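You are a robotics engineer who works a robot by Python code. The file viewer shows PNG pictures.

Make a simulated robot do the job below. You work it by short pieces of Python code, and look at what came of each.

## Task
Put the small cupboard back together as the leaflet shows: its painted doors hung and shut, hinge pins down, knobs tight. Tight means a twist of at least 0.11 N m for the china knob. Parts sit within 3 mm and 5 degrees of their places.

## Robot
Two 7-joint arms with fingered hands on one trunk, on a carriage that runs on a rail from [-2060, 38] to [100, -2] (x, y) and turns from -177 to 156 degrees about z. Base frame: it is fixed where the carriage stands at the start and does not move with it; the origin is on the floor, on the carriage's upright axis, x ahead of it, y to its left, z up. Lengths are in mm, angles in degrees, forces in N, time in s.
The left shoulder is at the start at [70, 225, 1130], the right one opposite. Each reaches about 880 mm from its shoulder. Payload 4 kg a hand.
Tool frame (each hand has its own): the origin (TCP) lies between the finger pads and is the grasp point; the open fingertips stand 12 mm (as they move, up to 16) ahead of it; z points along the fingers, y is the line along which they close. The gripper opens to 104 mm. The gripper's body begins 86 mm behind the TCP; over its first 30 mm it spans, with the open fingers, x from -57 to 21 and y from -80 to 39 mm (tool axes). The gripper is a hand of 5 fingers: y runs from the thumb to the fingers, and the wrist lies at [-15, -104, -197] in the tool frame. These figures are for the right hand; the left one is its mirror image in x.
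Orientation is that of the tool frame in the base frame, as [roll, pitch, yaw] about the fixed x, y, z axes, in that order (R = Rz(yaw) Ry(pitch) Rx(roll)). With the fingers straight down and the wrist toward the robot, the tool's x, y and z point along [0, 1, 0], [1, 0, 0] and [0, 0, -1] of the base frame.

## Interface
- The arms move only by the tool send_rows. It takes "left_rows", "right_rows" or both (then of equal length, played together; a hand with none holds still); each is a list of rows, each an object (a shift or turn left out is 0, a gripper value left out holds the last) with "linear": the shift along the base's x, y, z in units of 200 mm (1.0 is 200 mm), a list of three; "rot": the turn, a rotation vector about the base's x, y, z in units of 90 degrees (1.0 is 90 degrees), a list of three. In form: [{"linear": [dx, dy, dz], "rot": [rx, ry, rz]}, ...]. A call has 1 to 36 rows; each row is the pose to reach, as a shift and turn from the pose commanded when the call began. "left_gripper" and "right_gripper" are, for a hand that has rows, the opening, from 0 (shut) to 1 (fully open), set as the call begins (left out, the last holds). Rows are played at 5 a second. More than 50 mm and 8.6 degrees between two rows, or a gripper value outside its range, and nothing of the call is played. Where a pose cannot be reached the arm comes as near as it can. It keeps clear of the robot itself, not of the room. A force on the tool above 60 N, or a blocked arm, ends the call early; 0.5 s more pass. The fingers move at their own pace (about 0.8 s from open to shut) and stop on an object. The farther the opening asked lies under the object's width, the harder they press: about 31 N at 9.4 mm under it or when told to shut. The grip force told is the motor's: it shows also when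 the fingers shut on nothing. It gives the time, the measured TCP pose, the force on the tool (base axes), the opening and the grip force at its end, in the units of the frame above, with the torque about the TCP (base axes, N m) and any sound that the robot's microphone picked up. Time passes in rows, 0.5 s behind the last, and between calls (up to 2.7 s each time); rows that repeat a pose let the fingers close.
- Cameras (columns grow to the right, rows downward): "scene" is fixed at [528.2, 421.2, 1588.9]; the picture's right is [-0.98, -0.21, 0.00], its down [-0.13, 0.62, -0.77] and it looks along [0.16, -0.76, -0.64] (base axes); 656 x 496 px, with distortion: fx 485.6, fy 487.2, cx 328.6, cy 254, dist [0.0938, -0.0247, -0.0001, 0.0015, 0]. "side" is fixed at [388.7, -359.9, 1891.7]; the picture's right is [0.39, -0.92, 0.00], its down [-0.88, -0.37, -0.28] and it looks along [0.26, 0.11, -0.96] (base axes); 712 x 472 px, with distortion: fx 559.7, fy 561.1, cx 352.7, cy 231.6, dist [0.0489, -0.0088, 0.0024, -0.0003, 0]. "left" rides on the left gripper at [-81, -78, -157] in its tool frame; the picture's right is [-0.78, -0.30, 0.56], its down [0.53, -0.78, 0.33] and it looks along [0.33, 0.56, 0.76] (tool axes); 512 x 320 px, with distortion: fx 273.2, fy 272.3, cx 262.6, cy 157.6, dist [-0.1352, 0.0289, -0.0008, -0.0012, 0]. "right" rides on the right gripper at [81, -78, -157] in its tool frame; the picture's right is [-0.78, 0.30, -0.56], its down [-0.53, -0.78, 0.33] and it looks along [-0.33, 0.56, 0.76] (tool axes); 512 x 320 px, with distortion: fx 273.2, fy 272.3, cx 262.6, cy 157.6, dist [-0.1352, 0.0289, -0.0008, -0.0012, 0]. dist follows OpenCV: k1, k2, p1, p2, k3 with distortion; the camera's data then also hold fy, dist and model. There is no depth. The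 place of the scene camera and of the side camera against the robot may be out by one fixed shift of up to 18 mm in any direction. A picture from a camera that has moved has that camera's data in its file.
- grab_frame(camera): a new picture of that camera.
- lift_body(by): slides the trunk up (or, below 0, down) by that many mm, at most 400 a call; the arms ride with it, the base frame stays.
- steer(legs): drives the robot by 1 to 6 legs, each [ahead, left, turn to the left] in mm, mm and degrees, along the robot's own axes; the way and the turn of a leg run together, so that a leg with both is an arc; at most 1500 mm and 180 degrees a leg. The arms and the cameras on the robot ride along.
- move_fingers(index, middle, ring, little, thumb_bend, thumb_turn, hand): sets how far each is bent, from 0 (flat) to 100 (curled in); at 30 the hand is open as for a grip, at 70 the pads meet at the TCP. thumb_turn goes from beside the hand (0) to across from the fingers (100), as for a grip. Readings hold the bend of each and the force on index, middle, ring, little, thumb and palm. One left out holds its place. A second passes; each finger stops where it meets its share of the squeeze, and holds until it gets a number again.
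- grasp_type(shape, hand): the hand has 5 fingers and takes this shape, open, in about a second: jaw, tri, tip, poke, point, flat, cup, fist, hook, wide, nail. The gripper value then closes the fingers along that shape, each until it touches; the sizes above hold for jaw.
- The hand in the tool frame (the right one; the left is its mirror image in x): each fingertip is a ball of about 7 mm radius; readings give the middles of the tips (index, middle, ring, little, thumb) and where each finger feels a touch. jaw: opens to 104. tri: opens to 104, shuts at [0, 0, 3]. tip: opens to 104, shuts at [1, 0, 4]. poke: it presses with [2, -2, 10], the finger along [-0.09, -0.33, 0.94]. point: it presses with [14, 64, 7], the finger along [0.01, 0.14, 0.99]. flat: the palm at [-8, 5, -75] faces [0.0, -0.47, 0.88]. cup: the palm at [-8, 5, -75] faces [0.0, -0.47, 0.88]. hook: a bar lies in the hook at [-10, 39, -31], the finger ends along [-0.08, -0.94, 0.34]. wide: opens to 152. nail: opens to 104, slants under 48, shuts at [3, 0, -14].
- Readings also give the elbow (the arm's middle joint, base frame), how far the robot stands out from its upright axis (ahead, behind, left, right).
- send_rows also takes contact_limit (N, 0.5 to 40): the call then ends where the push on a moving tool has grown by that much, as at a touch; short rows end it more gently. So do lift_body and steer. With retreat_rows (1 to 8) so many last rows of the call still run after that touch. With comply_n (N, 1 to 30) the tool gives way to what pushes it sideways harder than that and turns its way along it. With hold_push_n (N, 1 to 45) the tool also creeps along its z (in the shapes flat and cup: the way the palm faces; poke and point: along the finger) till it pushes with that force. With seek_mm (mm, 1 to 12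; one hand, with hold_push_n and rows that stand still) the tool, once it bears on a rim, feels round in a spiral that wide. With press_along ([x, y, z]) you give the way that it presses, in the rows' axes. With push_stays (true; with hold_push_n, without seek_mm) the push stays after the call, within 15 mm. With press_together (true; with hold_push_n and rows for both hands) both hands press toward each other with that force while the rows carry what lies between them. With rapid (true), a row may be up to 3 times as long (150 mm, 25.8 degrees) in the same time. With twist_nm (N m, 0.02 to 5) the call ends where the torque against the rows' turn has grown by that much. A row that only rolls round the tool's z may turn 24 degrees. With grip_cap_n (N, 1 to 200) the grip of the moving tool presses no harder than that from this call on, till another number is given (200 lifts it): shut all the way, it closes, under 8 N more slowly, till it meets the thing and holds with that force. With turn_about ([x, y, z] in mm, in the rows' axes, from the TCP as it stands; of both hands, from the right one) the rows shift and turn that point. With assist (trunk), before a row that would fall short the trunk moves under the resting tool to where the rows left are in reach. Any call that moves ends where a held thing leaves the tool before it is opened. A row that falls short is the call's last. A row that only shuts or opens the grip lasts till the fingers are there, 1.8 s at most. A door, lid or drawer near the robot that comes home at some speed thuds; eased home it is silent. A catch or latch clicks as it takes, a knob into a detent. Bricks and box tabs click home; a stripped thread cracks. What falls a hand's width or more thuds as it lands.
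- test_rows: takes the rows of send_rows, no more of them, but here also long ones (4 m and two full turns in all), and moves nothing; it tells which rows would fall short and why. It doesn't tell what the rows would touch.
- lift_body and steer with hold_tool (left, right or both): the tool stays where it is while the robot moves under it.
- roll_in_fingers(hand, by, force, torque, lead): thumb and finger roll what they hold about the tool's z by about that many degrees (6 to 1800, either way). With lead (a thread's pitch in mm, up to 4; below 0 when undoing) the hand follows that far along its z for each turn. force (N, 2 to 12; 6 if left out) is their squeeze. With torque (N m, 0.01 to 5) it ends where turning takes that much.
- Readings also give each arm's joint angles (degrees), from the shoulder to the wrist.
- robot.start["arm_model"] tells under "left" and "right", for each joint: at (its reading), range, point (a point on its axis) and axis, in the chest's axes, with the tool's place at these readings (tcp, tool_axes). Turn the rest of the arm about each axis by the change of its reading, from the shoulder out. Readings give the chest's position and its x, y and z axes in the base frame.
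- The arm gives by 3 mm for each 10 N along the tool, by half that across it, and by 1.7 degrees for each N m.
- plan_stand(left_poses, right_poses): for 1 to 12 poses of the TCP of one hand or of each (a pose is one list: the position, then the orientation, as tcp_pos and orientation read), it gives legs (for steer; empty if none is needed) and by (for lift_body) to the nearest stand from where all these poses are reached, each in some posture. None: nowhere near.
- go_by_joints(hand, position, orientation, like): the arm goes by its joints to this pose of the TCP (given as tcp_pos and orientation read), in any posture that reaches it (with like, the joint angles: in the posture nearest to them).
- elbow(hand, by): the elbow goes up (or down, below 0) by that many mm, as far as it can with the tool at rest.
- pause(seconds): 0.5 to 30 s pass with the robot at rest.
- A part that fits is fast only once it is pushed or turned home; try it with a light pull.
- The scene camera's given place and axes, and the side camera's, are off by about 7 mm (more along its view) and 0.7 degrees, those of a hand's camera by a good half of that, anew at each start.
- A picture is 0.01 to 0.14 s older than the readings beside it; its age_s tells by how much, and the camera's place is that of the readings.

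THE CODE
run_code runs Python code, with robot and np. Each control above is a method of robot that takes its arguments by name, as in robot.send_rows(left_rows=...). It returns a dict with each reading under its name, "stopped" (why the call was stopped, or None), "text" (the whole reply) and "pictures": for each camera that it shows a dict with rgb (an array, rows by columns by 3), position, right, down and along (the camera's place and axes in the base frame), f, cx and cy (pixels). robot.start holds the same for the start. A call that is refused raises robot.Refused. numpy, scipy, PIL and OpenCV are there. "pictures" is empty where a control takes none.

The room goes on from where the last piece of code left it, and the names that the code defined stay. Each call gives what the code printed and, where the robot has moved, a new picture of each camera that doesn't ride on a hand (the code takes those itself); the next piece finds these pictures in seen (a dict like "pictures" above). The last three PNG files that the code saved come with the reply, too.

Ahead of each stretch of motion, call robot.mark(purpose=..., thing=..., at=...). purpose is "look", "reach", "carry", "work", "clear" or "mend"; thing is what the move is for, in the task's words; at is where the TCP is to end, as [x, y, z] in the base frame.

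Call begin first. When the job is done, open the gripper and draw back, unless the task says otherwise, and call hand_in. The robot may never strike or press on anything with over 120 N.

Request:
begin()

```text
The code runs in /workdir/runs/start0.
time: 0.0
left_tcp_pos: [558.2, -24.4, 1255.3]
left_orientation: [-179.9, 0.0, 90.0]
left_ft_force: [0.4, -0.7, -0.4]
left_moment: [-0.02, -0.02, -0.01]
left_grip_width: 103.5
left_grip_force: 0.1
left_shape: jaw
left_bend: [30.0, 30.0, 30.0, 30.0, 30.0, 97.0]
left_finger forces: [0.1, 0.0, 0.0, 0.0, 0.1, 0.0]
left_fingertips: [[-6.5, 58.1, 2.8], [11.1, 58.6, 3.6], [28.5, 60.3, 0.5], [42.9, 57.0, -19.2], [-0.1, -59.3, 2.3]]
left_joint angles: [110.2, 4.6, -58.1, 73.4, 63.3, -112.6, 58.6]
left_elbow: [386.2, 237.1, 1254.7]
right_tcp_pos: [435.9, -447.9, 1164.8]
right_orientation: [179.9, 0.0, 90.0]
right_ft_force: [-0.5, -0.1, 0.5]
right_moment: [0.02, 0.0, 0.03]
right_grip_width: 103.7
right_grip_force: 0.0
right_shape: jaw
right_bend: [30.0, 30.0, 30.0, 30.0, 30.0, 97.0]
right_finger forces: [0.1, 0.0, 0.0, 0.1, 0.0, 0.0]
right_fingertips: [[5.9, 58.3, 3.4], [-11.2, 59.3, 4.4], [-27.9, 58.8, 0.3], [-43.1, 56.5, -19.1], [-0.2, -58.3, 2.4]]
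right_joint angles: [15.2, 100.4, 19.3, 107.6, 98.4, -84.5, 20.8]
right_elbow: [67.7, -559.4, 1201.2]
trunk travel left (down, up): [-625.0, 315.0]
robot x, y, heading: [1.1, -1.2, 0.2]
stands out: [634.0, 2282.0, 312.0, 627.0]
chest position: [0.6, -0.8, 1129.8]
chest axes: [[1.0, 0.0, 0.0], [0.0, 1.0, 0.0], [0.0, 0.0, 1.0]]
at 0 s; pictures: scene, side
```

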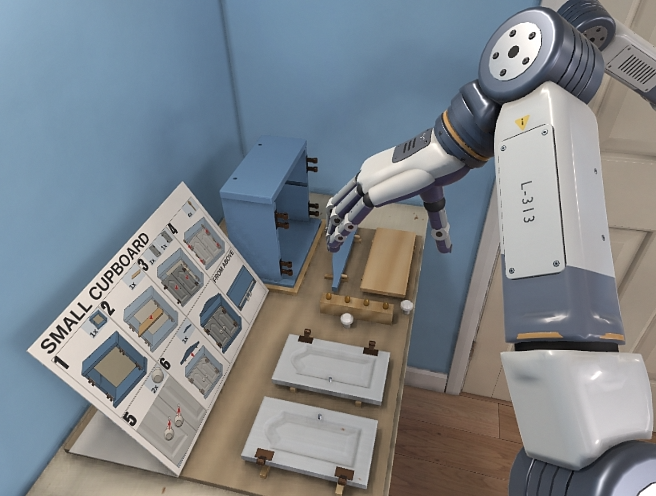

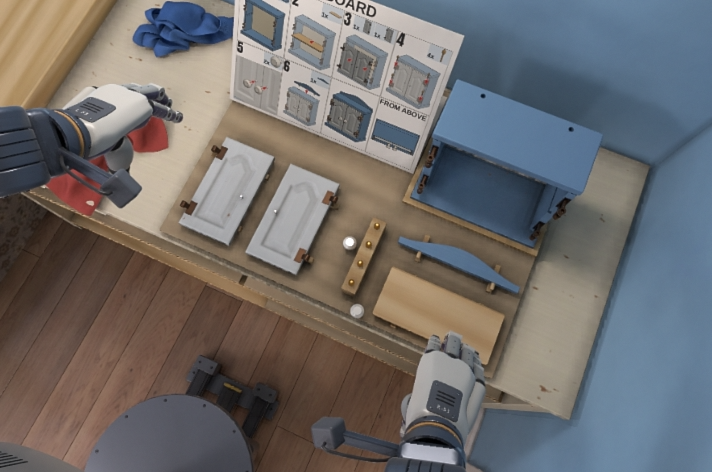

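```python
import numpy as np, cv2, os, json
from PIL import Image
print(robot.start.keys())
for k,v in robot.start.items():
    if k not in('pictures','text'): print(k, v)
for c,p in robot.start['pictures'].items():
    print(c, {k:v for k,v in p.items() if k!='rgb'})
def save(name, rgb, box=None, s=1):
    im = rgb
    if box is not None:
        x0,y0,x1,y1=box; im=im[y0:y1,x0:x1]
    if s!=1: im=cv2.resize(im,None,fx=s,fy=s,interpolation=cv2.INTER_CUBIC)
    Image.fromarray(im).save(name)
S0=robot.start['pictures']
save('a.png',S0['scene']['rgb'],(10,170,290,490),4)
save('b.png',S0['side']['rgb'],(220,0,480,180),5)
r=robot.grab_frame(camera='left'); print(r.keys())
```

```text
dict_keys(['stopped', 'text', 'time', 'left_tcp_pos', 'left_orientation', 'left_ft_force', 'left_moment', 'left_grip_width', 'left_grip_force', 'left_shape', 'left_bend', 'left_finger forces', 'left_fingertips', 'left_joint angles', 'left_elbow', 'right_tcp_pos', 'right_orientation', 'right_ft_force', 'right_moment', 'right_grip_width', 'right_grip_force', 'right_shape', 'right_bend', 'right_finger forces', 'right_fingertips', 'right_joint angles', 'right_elbow', 'trunk travel left (down, up)', 'robot x, y, heading', 'stands out', 'chest position', 'chest axes', 'pictures', 'arm_model'])
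stopped None
time 0.0
left_tcp_pos [558.2, -24.4, 1255.3]
left_orientation [-179.9, 0.0, 90.0]
left_ft_force [0.4, -0.7, -0.4]
left_moment [-0.02, -0.02, -0.01]
left_grip_width 103.5
left_grip_force 0.1
left_shape jaw
left_bend [30.0, 30.0, 30.0, 30.0, 30.0, 97.0]
left_finger forces [0.1, 0.0, 0.0, 0.0, 0.1, 0.0]
left_fingertips [[-6.5, 58.1, 2.8], [11.1, 58.6, 3.6], [28.5, 60.3, 0.5], [42.9, 57.0, -19.2], [-0.1, -59.3, 2.3]]
left_joint angles [110.2, 4.6, -58.1, 73.4, 63.3, -112.6, 58.6]
left_elbow [386.2, 237.1, 1254.7]
right_tcp_pos [435.9, -447.9, 1164.8]
right_orientation [179.9, 0.0, 90.0]
right_ft_force [-0.5, -0.1, 0.5]
right_moment [0.02, 0.0, 0.03]
right_grip_width 103.7
right_grip_force 0.0
right_shape jaw
right_bend [30.0, 30.0, 30.0, 30.0, 30.0, 97.0]
right_finger forces [0.1, 0.0, 0.0, 0.1, 0.0, 0.0]
right_fingertips [[5.9, 58.3, 3.4], [-11.2, 59.3, 4.4], [-27.9, 58.8, 0.3], [-43.1, 56.5, -19.1], [-0.2, -58.3, 2.4]]
right_joint angles [15.2, 100.4, 19.3, 107.6, 98.4, -84.5, 20.8]
right_elbow [67.7, -559.4, 1201.2]
trunk travel left (down, up) [-625.0, 315.0]
robot x, y, heading [1.1, -1.2, 0.2]
stands out [634.0, 2282.0, 312.0, 627.0]
chest position [0.6, -0.8, 1129.8]
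chest axes [[1.0, 0.0, 0.0], [0.0, 1.0, 0.0], [0.0, 0.0, 1.0]]
arm_model {'left': {'at': [110.17, 4.62, -58.07, 73.41, 63.26, -112.57, 58.55], 'range': [[-66.0, 170.0], [-23.0, 147.0], [-147.0, 147.0], [2.0, 144.0], [-164.0, 164.0], [-115.0, 115.0], [-172.0, 172.0]], 'point': [[70.0, 155.0, 0.0], [70.0, 225.0, 0.0], [165.4, 233.2, 35.1], [385.7, 235.4, 127.3], [420.1, 161.1, 192.0], [453.6, -10.3, 321.8], [486.7, -10.3, 277.8]], 'axis': [[0.0, -1.0, 0.0], [-0.3448, 0.0, 0.9387], [-0.9356, -0.0805, -0.3437], [0.3326, -0.5272, -0.782], [-0.1539, 0.7877, -0.5965], [-0.6813, -0.5218, -0.5133], [-0.6018, 0.0001, 0.7987]], 'slides': [False, False, False, False, False, False, False], 'tcp': [558.0, -25.3, 124.5], 'tool_axes': [[0.0, 1.0, -0.0001], [1.0, 0.0, 0.0], [0.0, -0.0001, -1.0]]}, 'right': {'at': [15.24, 100.44, 19.29, 107.56, 98.42, -84.46, 20.82], 'range': [[-66.0, 170.0], [-23.0, 147.0], [-147.0, 147.0], [2.0, 144.0], [-164.0, 164.0], [-115.0, 115.0], [-172.0, 172.0]], 'point': [[70.0, -155.0, 0.0], [70.0, -225.0, 0.0], [65.1, -325.3, 17.8], [70.3, -558.2, 70.7], [156.4, -540.4, 126.8], [330.7, -463.4, 231.8], [363.8, -463.4, 187.9]], 'axis': [[0.0, -1.0, 0.0], [-0.9648, 0.0, -0.2628], [-0.0476, -0.9835, 0.1748], [-0.5628, 0.171, 0.8087], [0.8012, 0.3538, 0.4827], [0.2838, -0.9347, 0.2141], [0.6018, -0.0002, -0.7986]], 'slides': [False, False, False, False, False, False, False], 'tcp': [435.2, -448.4, 34.6], 'tool_axes': [[0.0001, 1.0, -0.0001], [1.0, -0.0001, 0.0], [0.0, -0.0001, -1.0]]}}
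scene {'position': array([ 528.2,  421.2, 1588.9]), 'right': array([-0.9784, -0.2069,  0.    ]), 'down': array([-0.1315,  0.6218, -0.7721]), 'along': array([ 0.1597, -0.7553, -0.6356]), 'f': 485.6, 'cx': 328.6, 'cy': 254.0, 'fy': 487.2, 'dist': array([ 0.0938, -0.0247, -0.0001,  0.0015,  0.    ]), 'model': 'radial', 'age_s': 0.044}
right {'position': array([ 357.8, -366.3, 1322.9]), 'right': array([ 0.2959, -0.7752,  0.558 ]), 'down': array([-0.7768, -0.5353, -0.3317]), 'along': array([ 0.5559, -0.3353, -0.7606]), 'f': 273.2, 'cx': 262.6, 'cy': 157.6, 'fy': 272.3, 'dist': array([-0.1352,  0.0289, -0.0008, -0.0012,  0.    ]), 'model': 'radial', 'age_s': 0.051}
left {'position': array([ 479.1, -105.3, 1411.5]), 'right': array([-0.2975, -0.7754, -0.5571]), 'down': array([-0.7764,  0.536 , -0.3315]), 'along': array([ 0.5556,  0.3338, -0.7614]), 'f': 273.2, 'cx': 262.6, 'cy': 157.6, 'fy': 272.3, 'dist': array([-0.1352,  0.0289, -0.0008, -0.0012,  0.    ]), 'model': 'radial', 'age_s': 0.05}
side {'position': array([ 388.7, -359.9, 1891.7]), 'right': array([ 0.3884, -0.9215,  0.    ]), 'down': array([-0.8835, -0.3724, -0.284 ]), 'along': array([ 0.2617,  0.1103, -0.9588]), 'f': 559.7, 'cx': 352.7, 'cy': 231.6, 'fy': 561.1, 'dist': array([ 0.0489, -0.0088,  0.0024, -0.0003,  0.    ]), 'model': 'radial', 'age_s': 0.046}
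dict_keys(['stopped', 'text', 'taken', 'pictures'])
at 0 s; pictures: a.png, b.png
```

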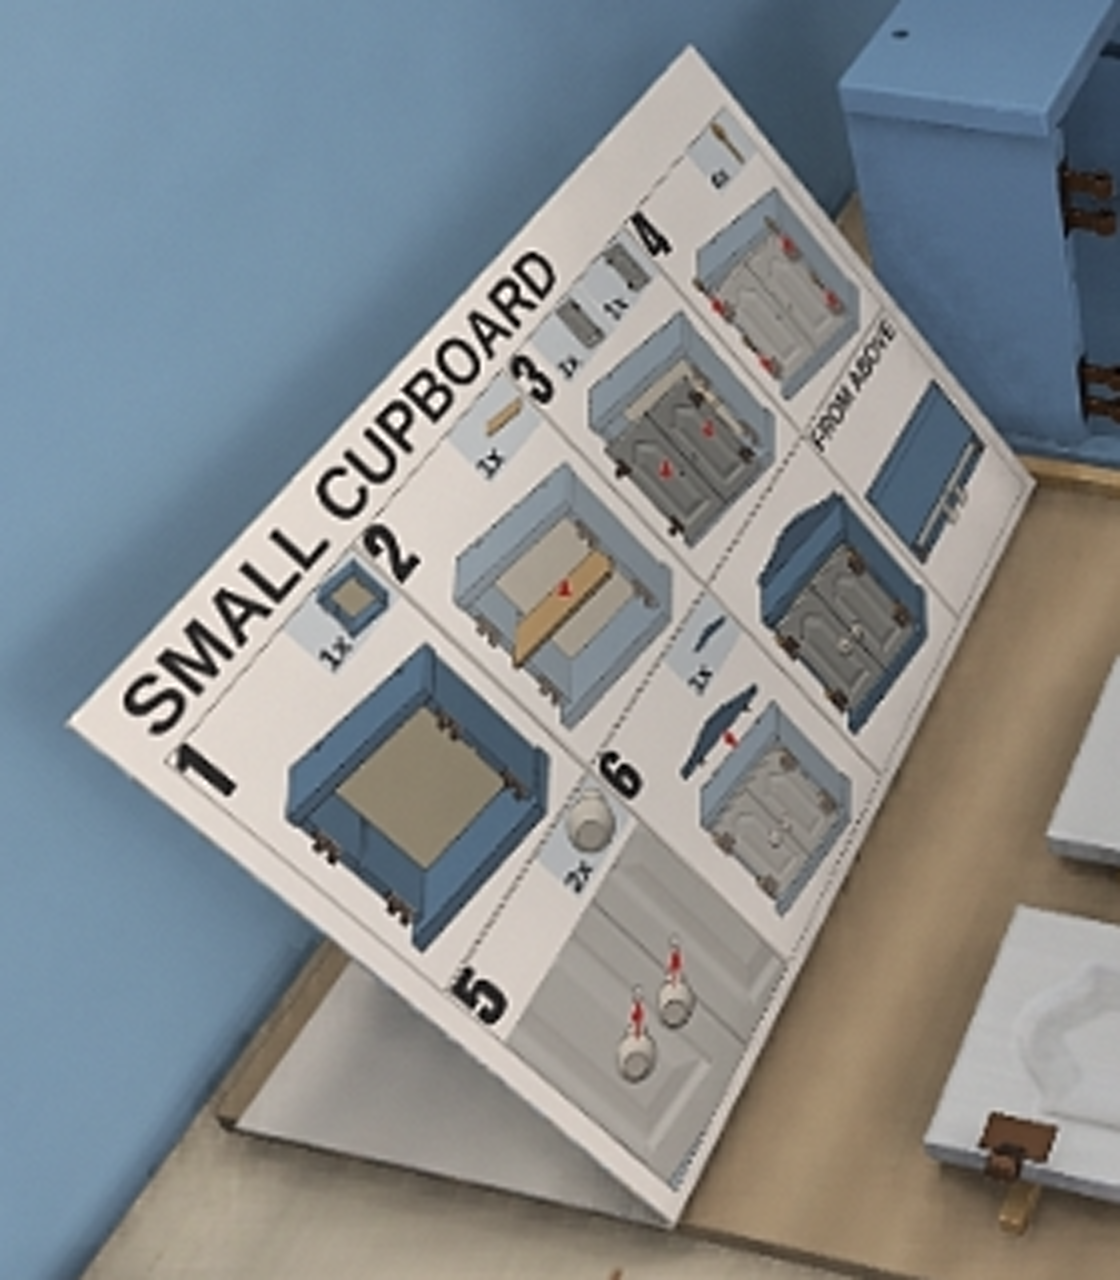

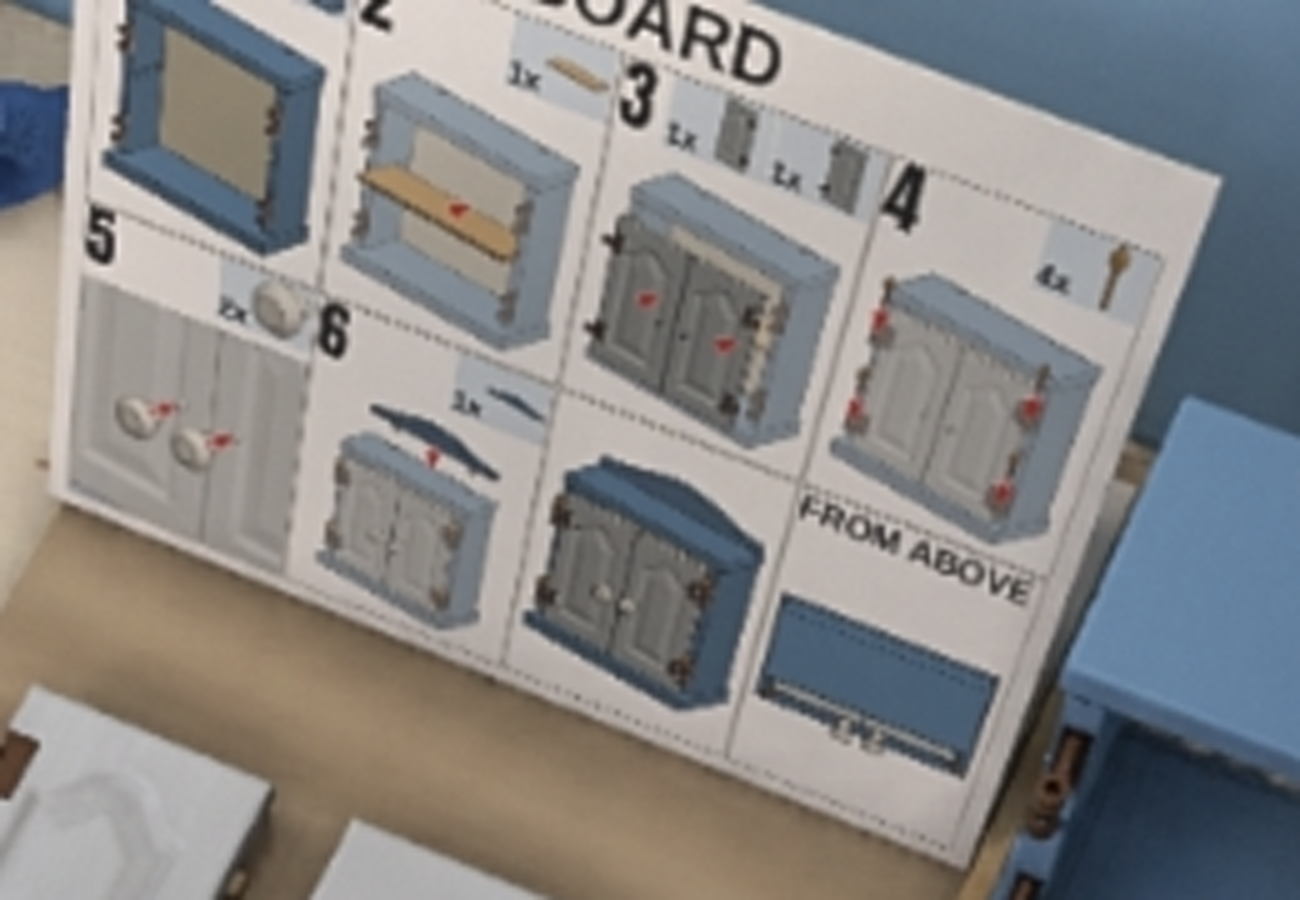

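```python
def grab(c):
    return robot.grab_frame(camera=c)['pictures'][c]
def grabavg(c,n=8):
    ps=[grab(c) for _ in range(n)]
    p=dict(ps[-1]); p['rgb']=np.mean([q['rgb'].astype(float) for q in ps],0).round().astype(np.uint8); return p
L0=grabavg('left'); R0=grabavg('right'); SC0=grabavg('scene'); SD0=grabavg('side')
save('a.png',L0['rgb'],None,3); save('b.png',R0['rgb'],None,3)
save('c.png',SD0['rgb'],(320,60,620,400),4)
print(np.abs(SD0['rgb'].astype(int)-S0['side']['rgb']).mean())
```

```text
0.6368459579127785
at 0 s; pictures: a.png, b.png, c.png
```

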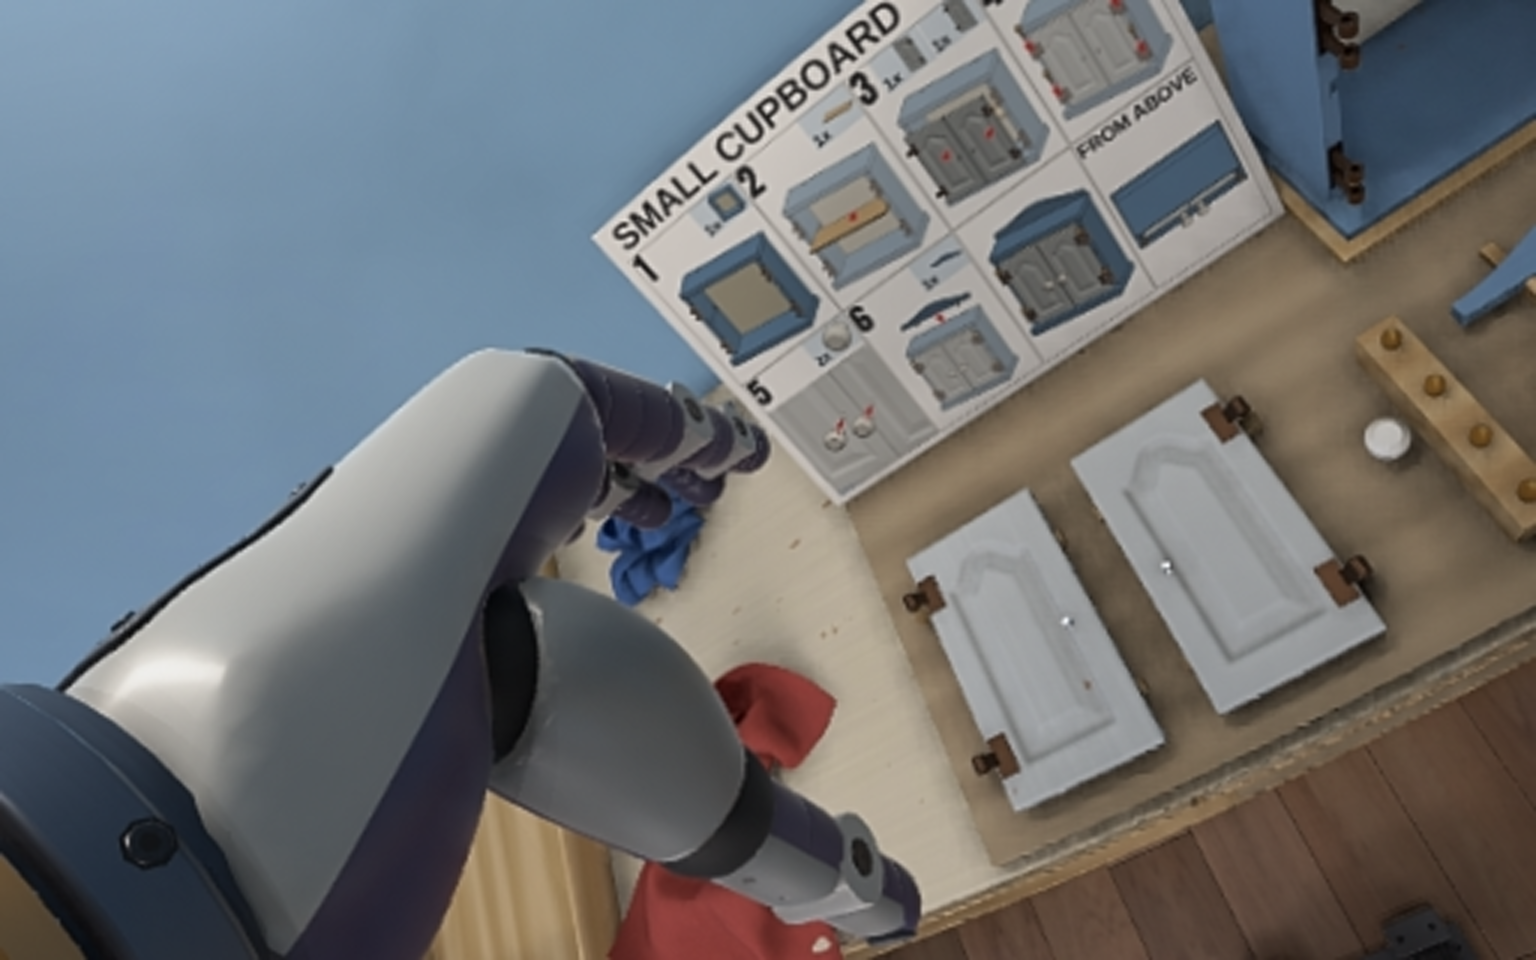

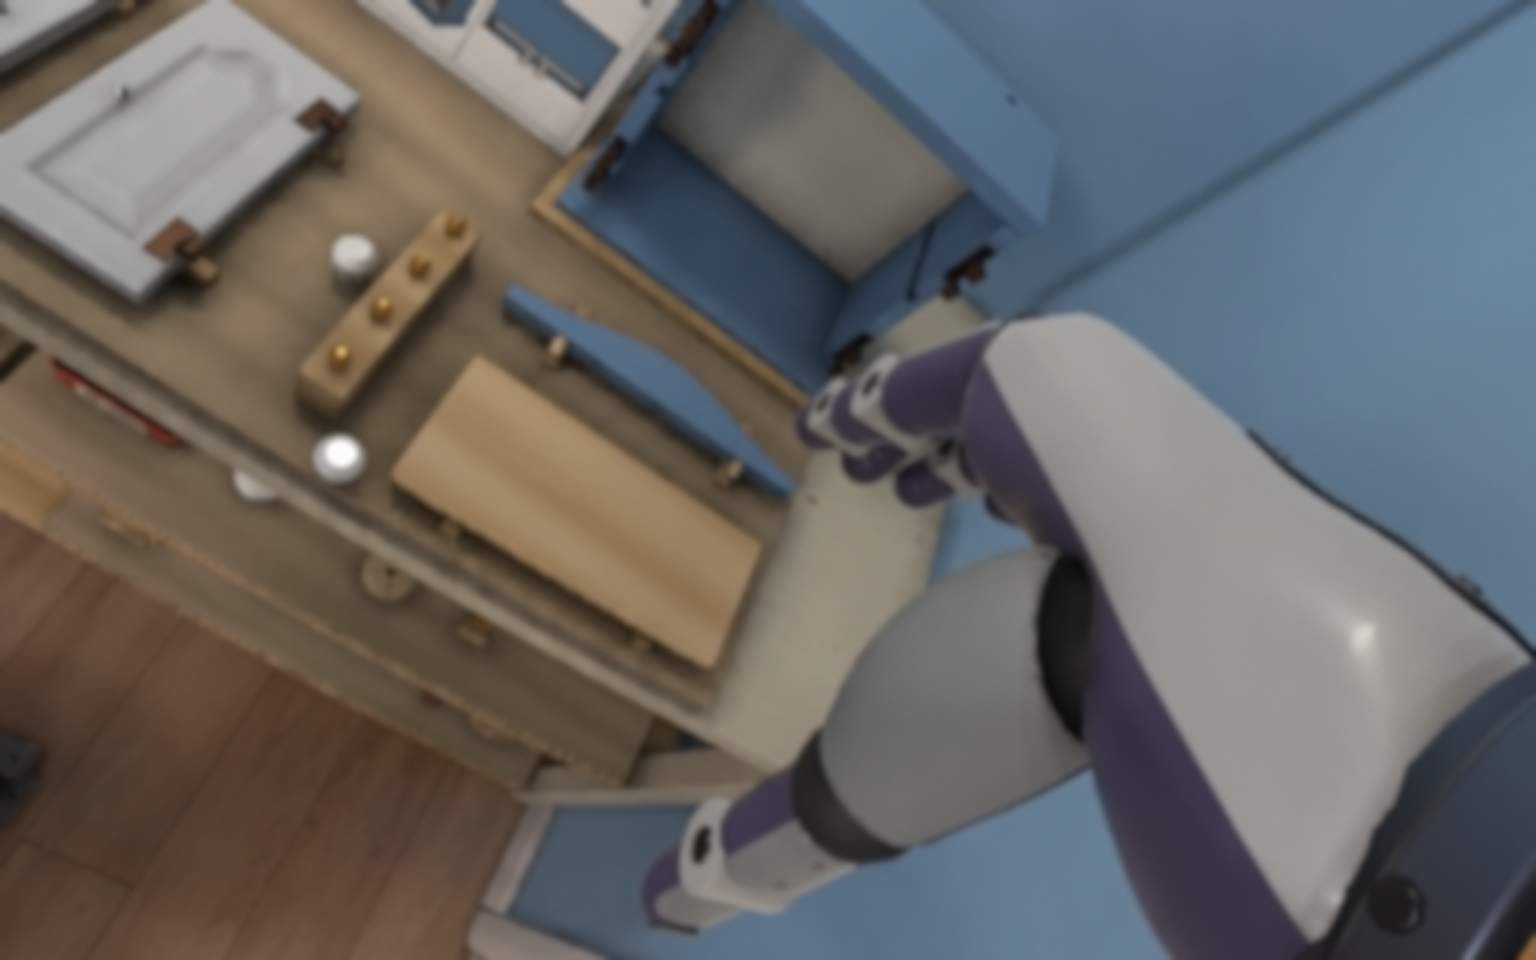

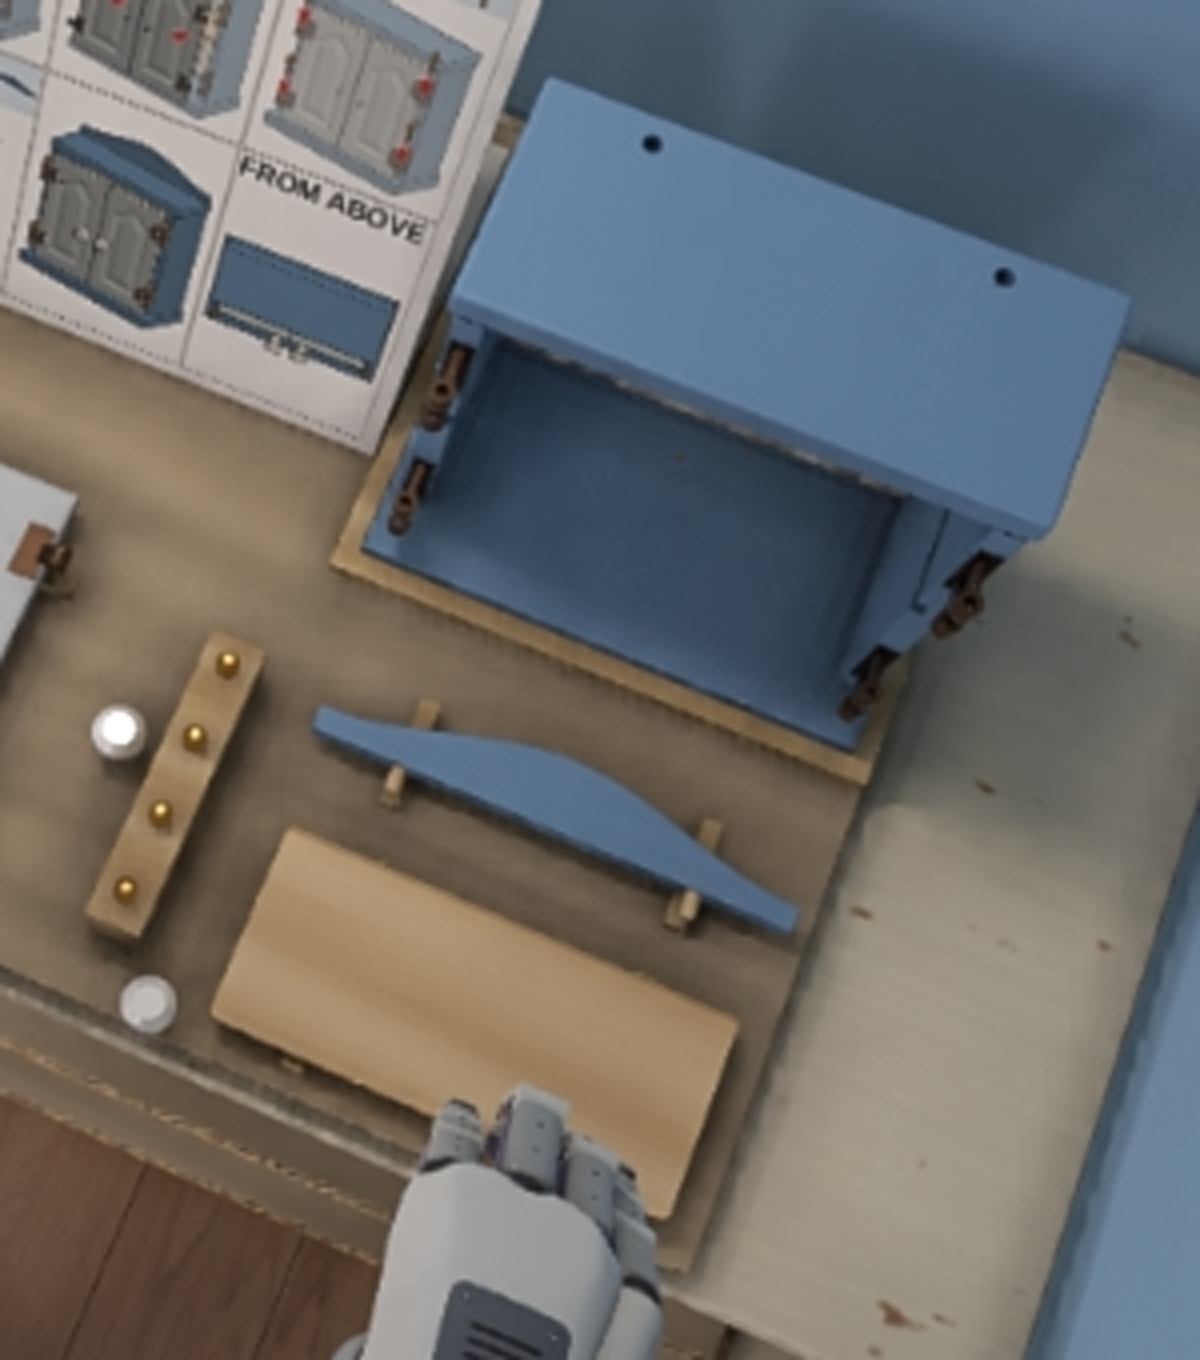

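```python
from scipy.spatial.transform import Rotation as Rot
from scipy.optimize import least_squares
from PIL import ImageDraw
def camR(p):
    M=np.array([p['right'],p['down'],p['along']],float)
    u,s,vt=np.linalg.svd(M); return u@vt
def proj(p,X):
    X=np.atleast_2d(np.array(X,float)); c=(X-p['position'])@camR(p).T
    x=c[:,0]/c[:,2]; y=c[:,1]/c[:,2]; k1,k2,p1,p2,k3=p['dist']
    r2=x*x+y*y; d=1+k1*r2+k2*r2**2+k3*r2**3
    xd=x*d+2*p1*x*y+p2*(r2+2*x*x); yd=y*d+p1*(r2+2*y*y)+2*p2*x*y
    return np.stack([p['f']*xd+p['cx'],p['fy']*yd+p['cy']],1)
def ray(p,uv):
    K=np.array([[p['f'],0,p['cx']],[0,p['fy'],p['cy']],[0,0,1]])
    q=cv2.undistortPointsIter(np.array(uv,float).reshape(-1,1,2),K,np.array(p['dist'],float),None,None,(cv2.TERM_CRITERIA_COUNT|cv2.TERM_CRITERIA_EPS,100,1e-10)).reshape(-1,2)
    d=np.c_[q,np.ones(len(q))]@camR(p); d/=np.linalg.norm(d,axis=1)[:,None]
    return d[0] if np.ndim(uv)==1 else d
def onplane(p,uv,val,ax=2):
    d=ray(p,uv); o=np.array(p['position'],float)
    if d.ndim==1: return o+d*(val-o[ax])/d[ax]
    return o+d*((val-o[ax])/d[:,ax])[:,None]
def tri(obs):
    A=np.zeros((3,3)); b=np.zeros(3)
    for p,uv in obs:
        d=ray(p,uv); M=np.eye(3)-np.outer(d,d); A+=M; b+=M@p['position']
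    X=np.linalg.solve(A,b)
    return X,[np.round(proj(p,X)[0]-uv,1) for p,uv in obs]
def crop(name,p,box,s,step=10,pts=None,lines=None,gain=1.0,gamma=1.0):
    rgb=p['rgb'] if isinstance(p,dict) else p
    x0,y0,x1,y1=box; im=rgb[y0:y1,x0:x1]
    if gain!=1 or gamma!=1: im=np.clip(255*(im/255.*gain)**gamma,0,255).astype(np.uint8)
    im=cv2.resize(im,None,fx=s,fy=s,interpolation=cv2.INTER_CUBIC)
    I=Image.fromarray(im); D=ImageDraw.Draw(I,'RGBA')
    f=lambda u,v:((u-x0+0.5)*s-0.5,(v-y0+0.5)*s-0.5)
    if step:
        for u in range((x0+step-1)//step*step,x1,step):
            a,_=f(u,0); D.line([(a,0),(a,8)],fill=(255,255,0,255)); D.text((a+2,8),str(u),fill=(255,255,0,255))
            for v in range((y0+step-1)//step*step,y1,step):
                a,b=f(u,v); D.rectangle([a-0.5,b-0.5,a+0.5,b+0.5],fill=(255,255,0,200))
        for v in range((y0+step-1)//step*step,y1,step):
            _,b=f(0,v); D.line([(0,b),(8,b)],fill=(255,255,0,255)); D.text((10,b-5),str(v),fill=(255,255,0,255))
    if pts is not None:
        for u,v in np.atleast_2d(pts):
            a,b=f(u,v); D.line([(a-5,b),(a+5,b)],fill=(255,0,0,255)); D.line([(a,b-5),(a,b+5)],fill=(255,0,0,255))
    if lines is not None:
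        for ln in lines:
            D.line([f(*q) for q in ln],fill=(0,255,0,200))
    I.save(name)
def px(box,s,a,b): return ((a+0.5)/s-0.5+box[0],(b+0.5)/s-0.5+box[1])
crop('a.png',SC0,(210,125,350,305),8,gamma=0.8)
crop('b.png',SC0,(230,270,430,496),6)
crop('c.png',SD0,(165,125,385,325),6)
```

```text
at 0 s; pictures: a.png, b.png, c.png
```

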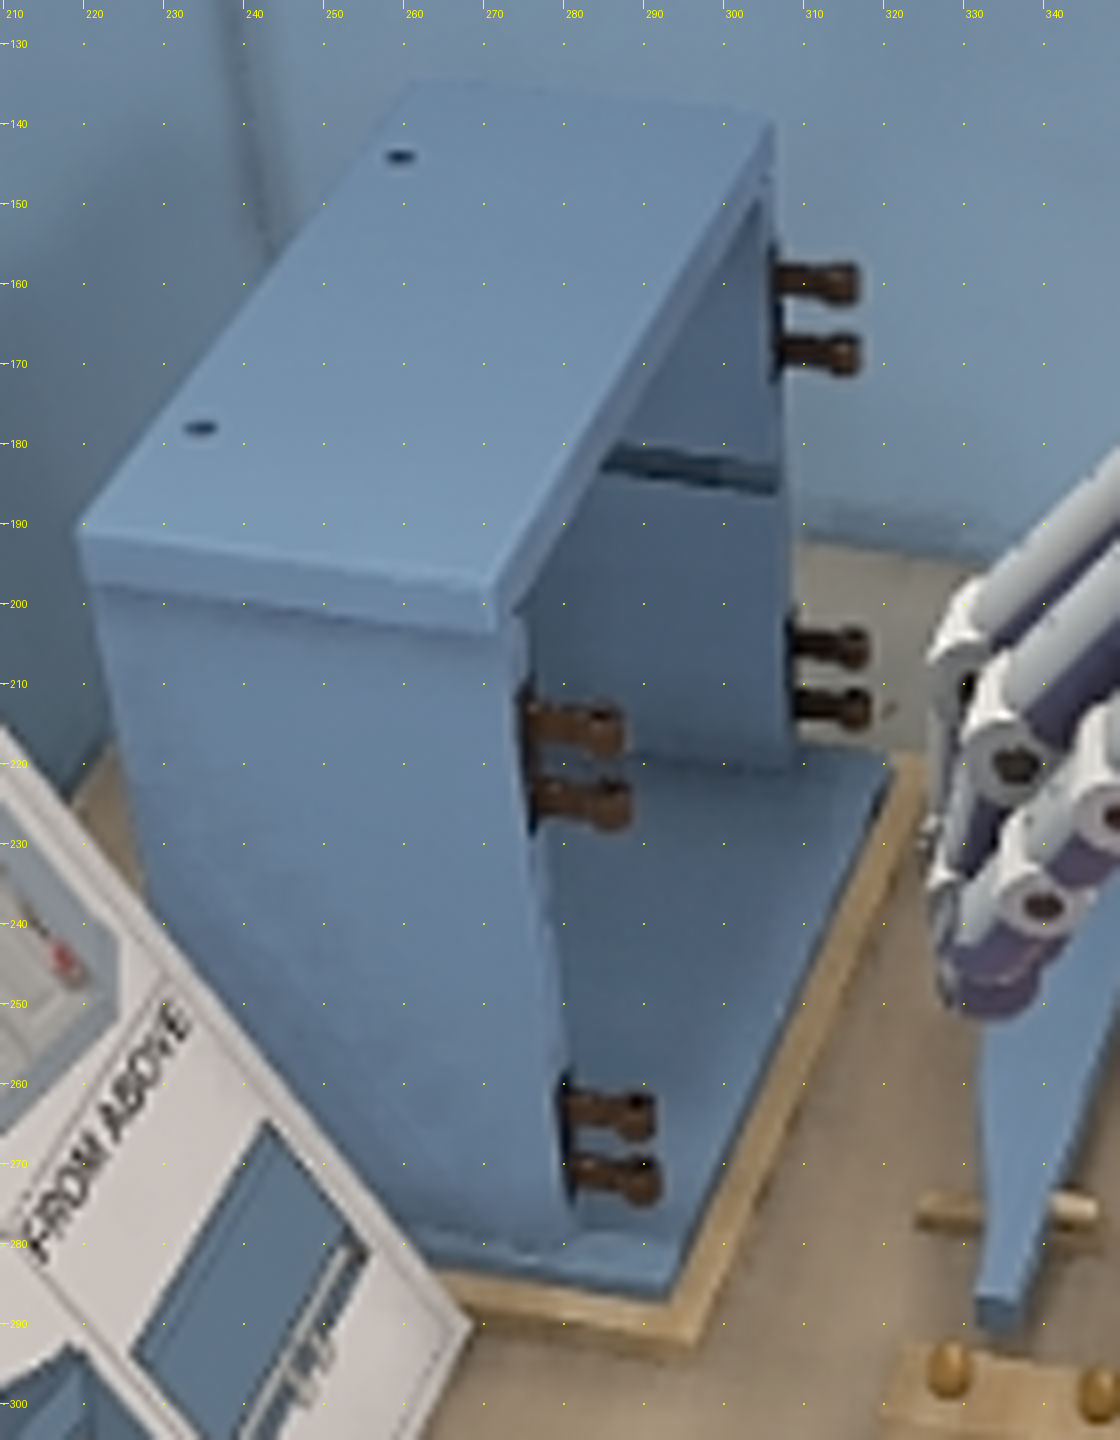

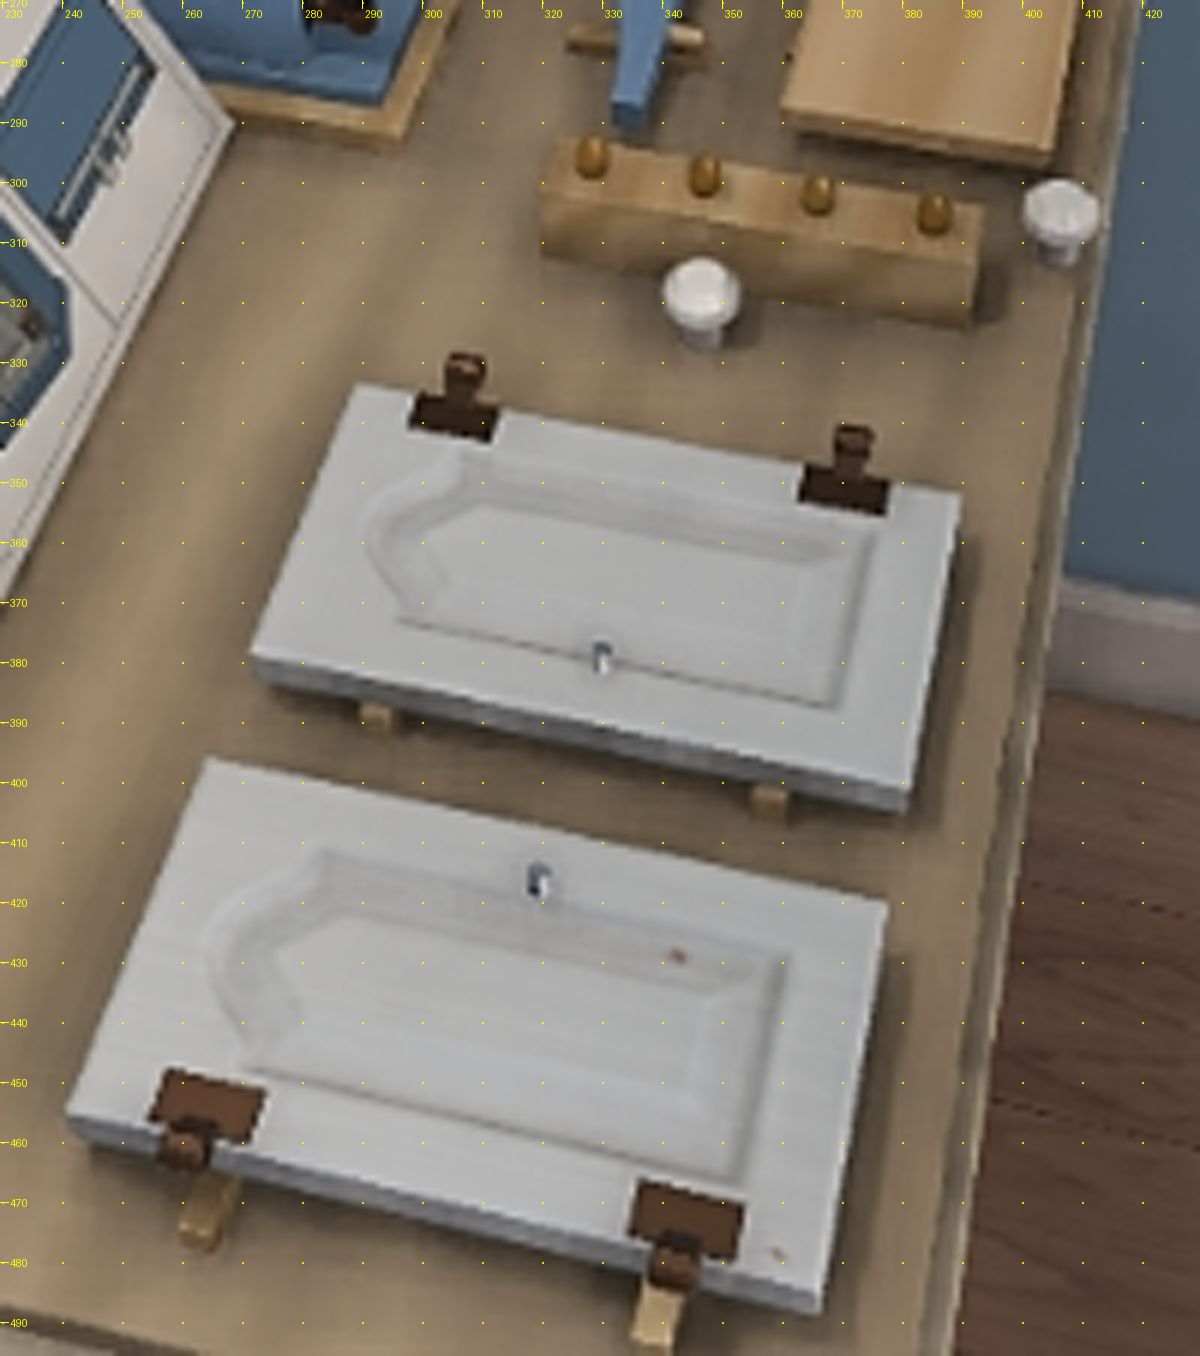

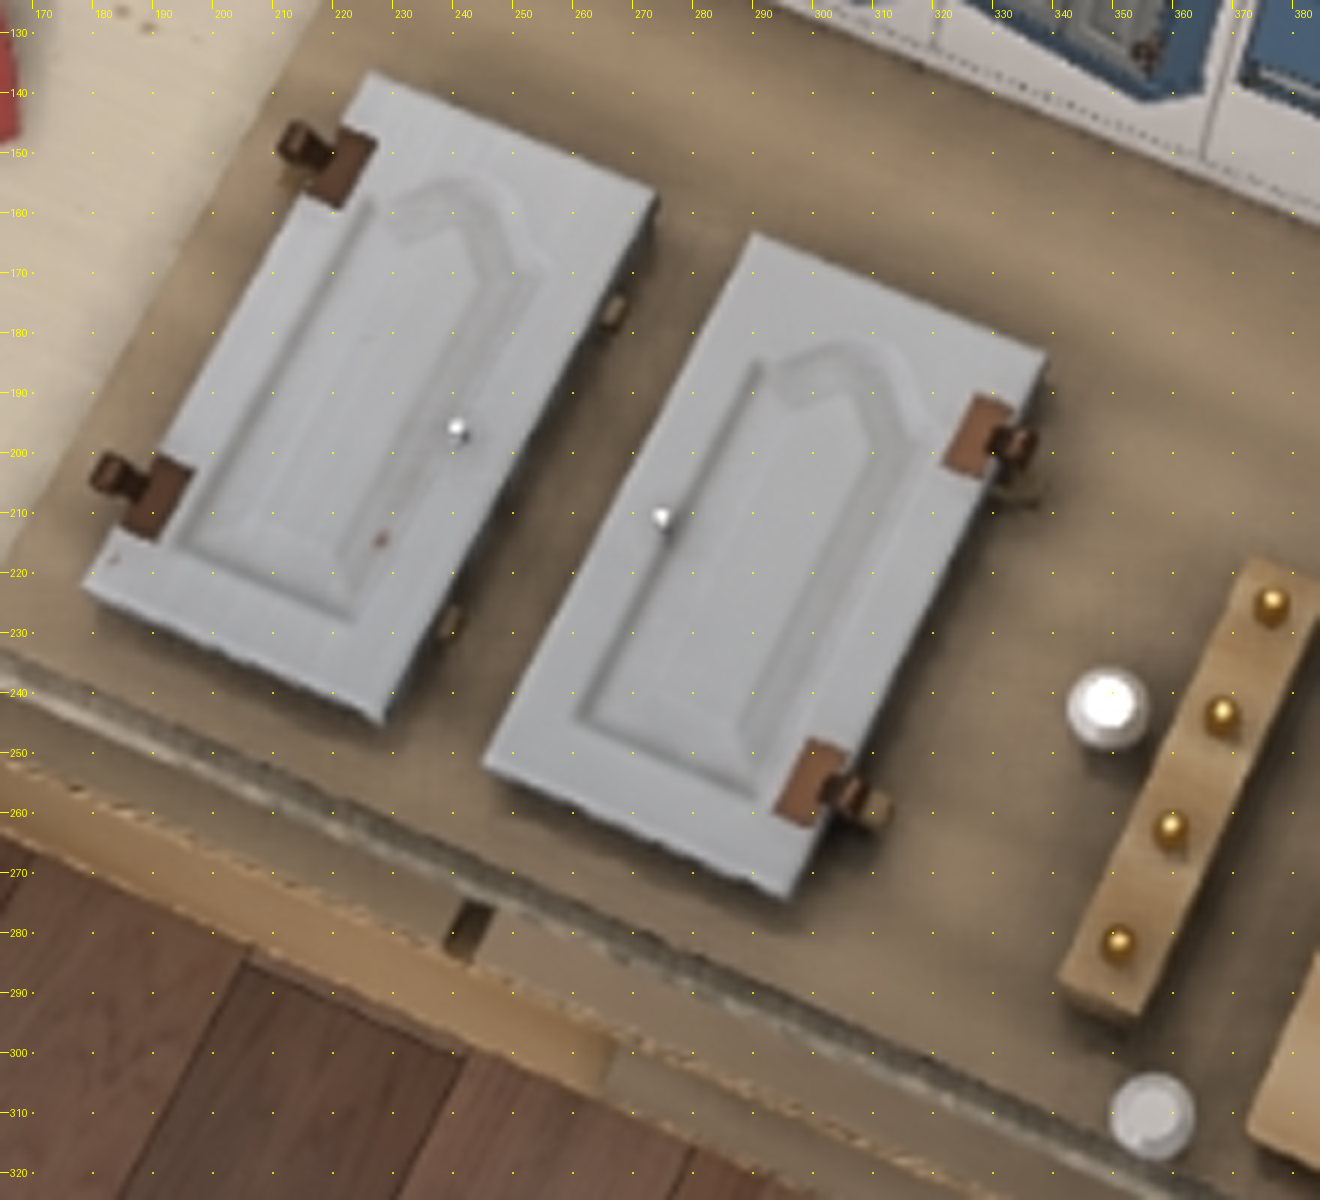

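```python
crop('a.png',SD0,(395,70,615,270),6,gamma=0.8)
crop('b.png',SD0,(335,205,535,375),7)
crop('c.png',SC0,(300,190,440,335),9)
```

```text
at 0 s; pictures: a.png, b.png, c.png
```

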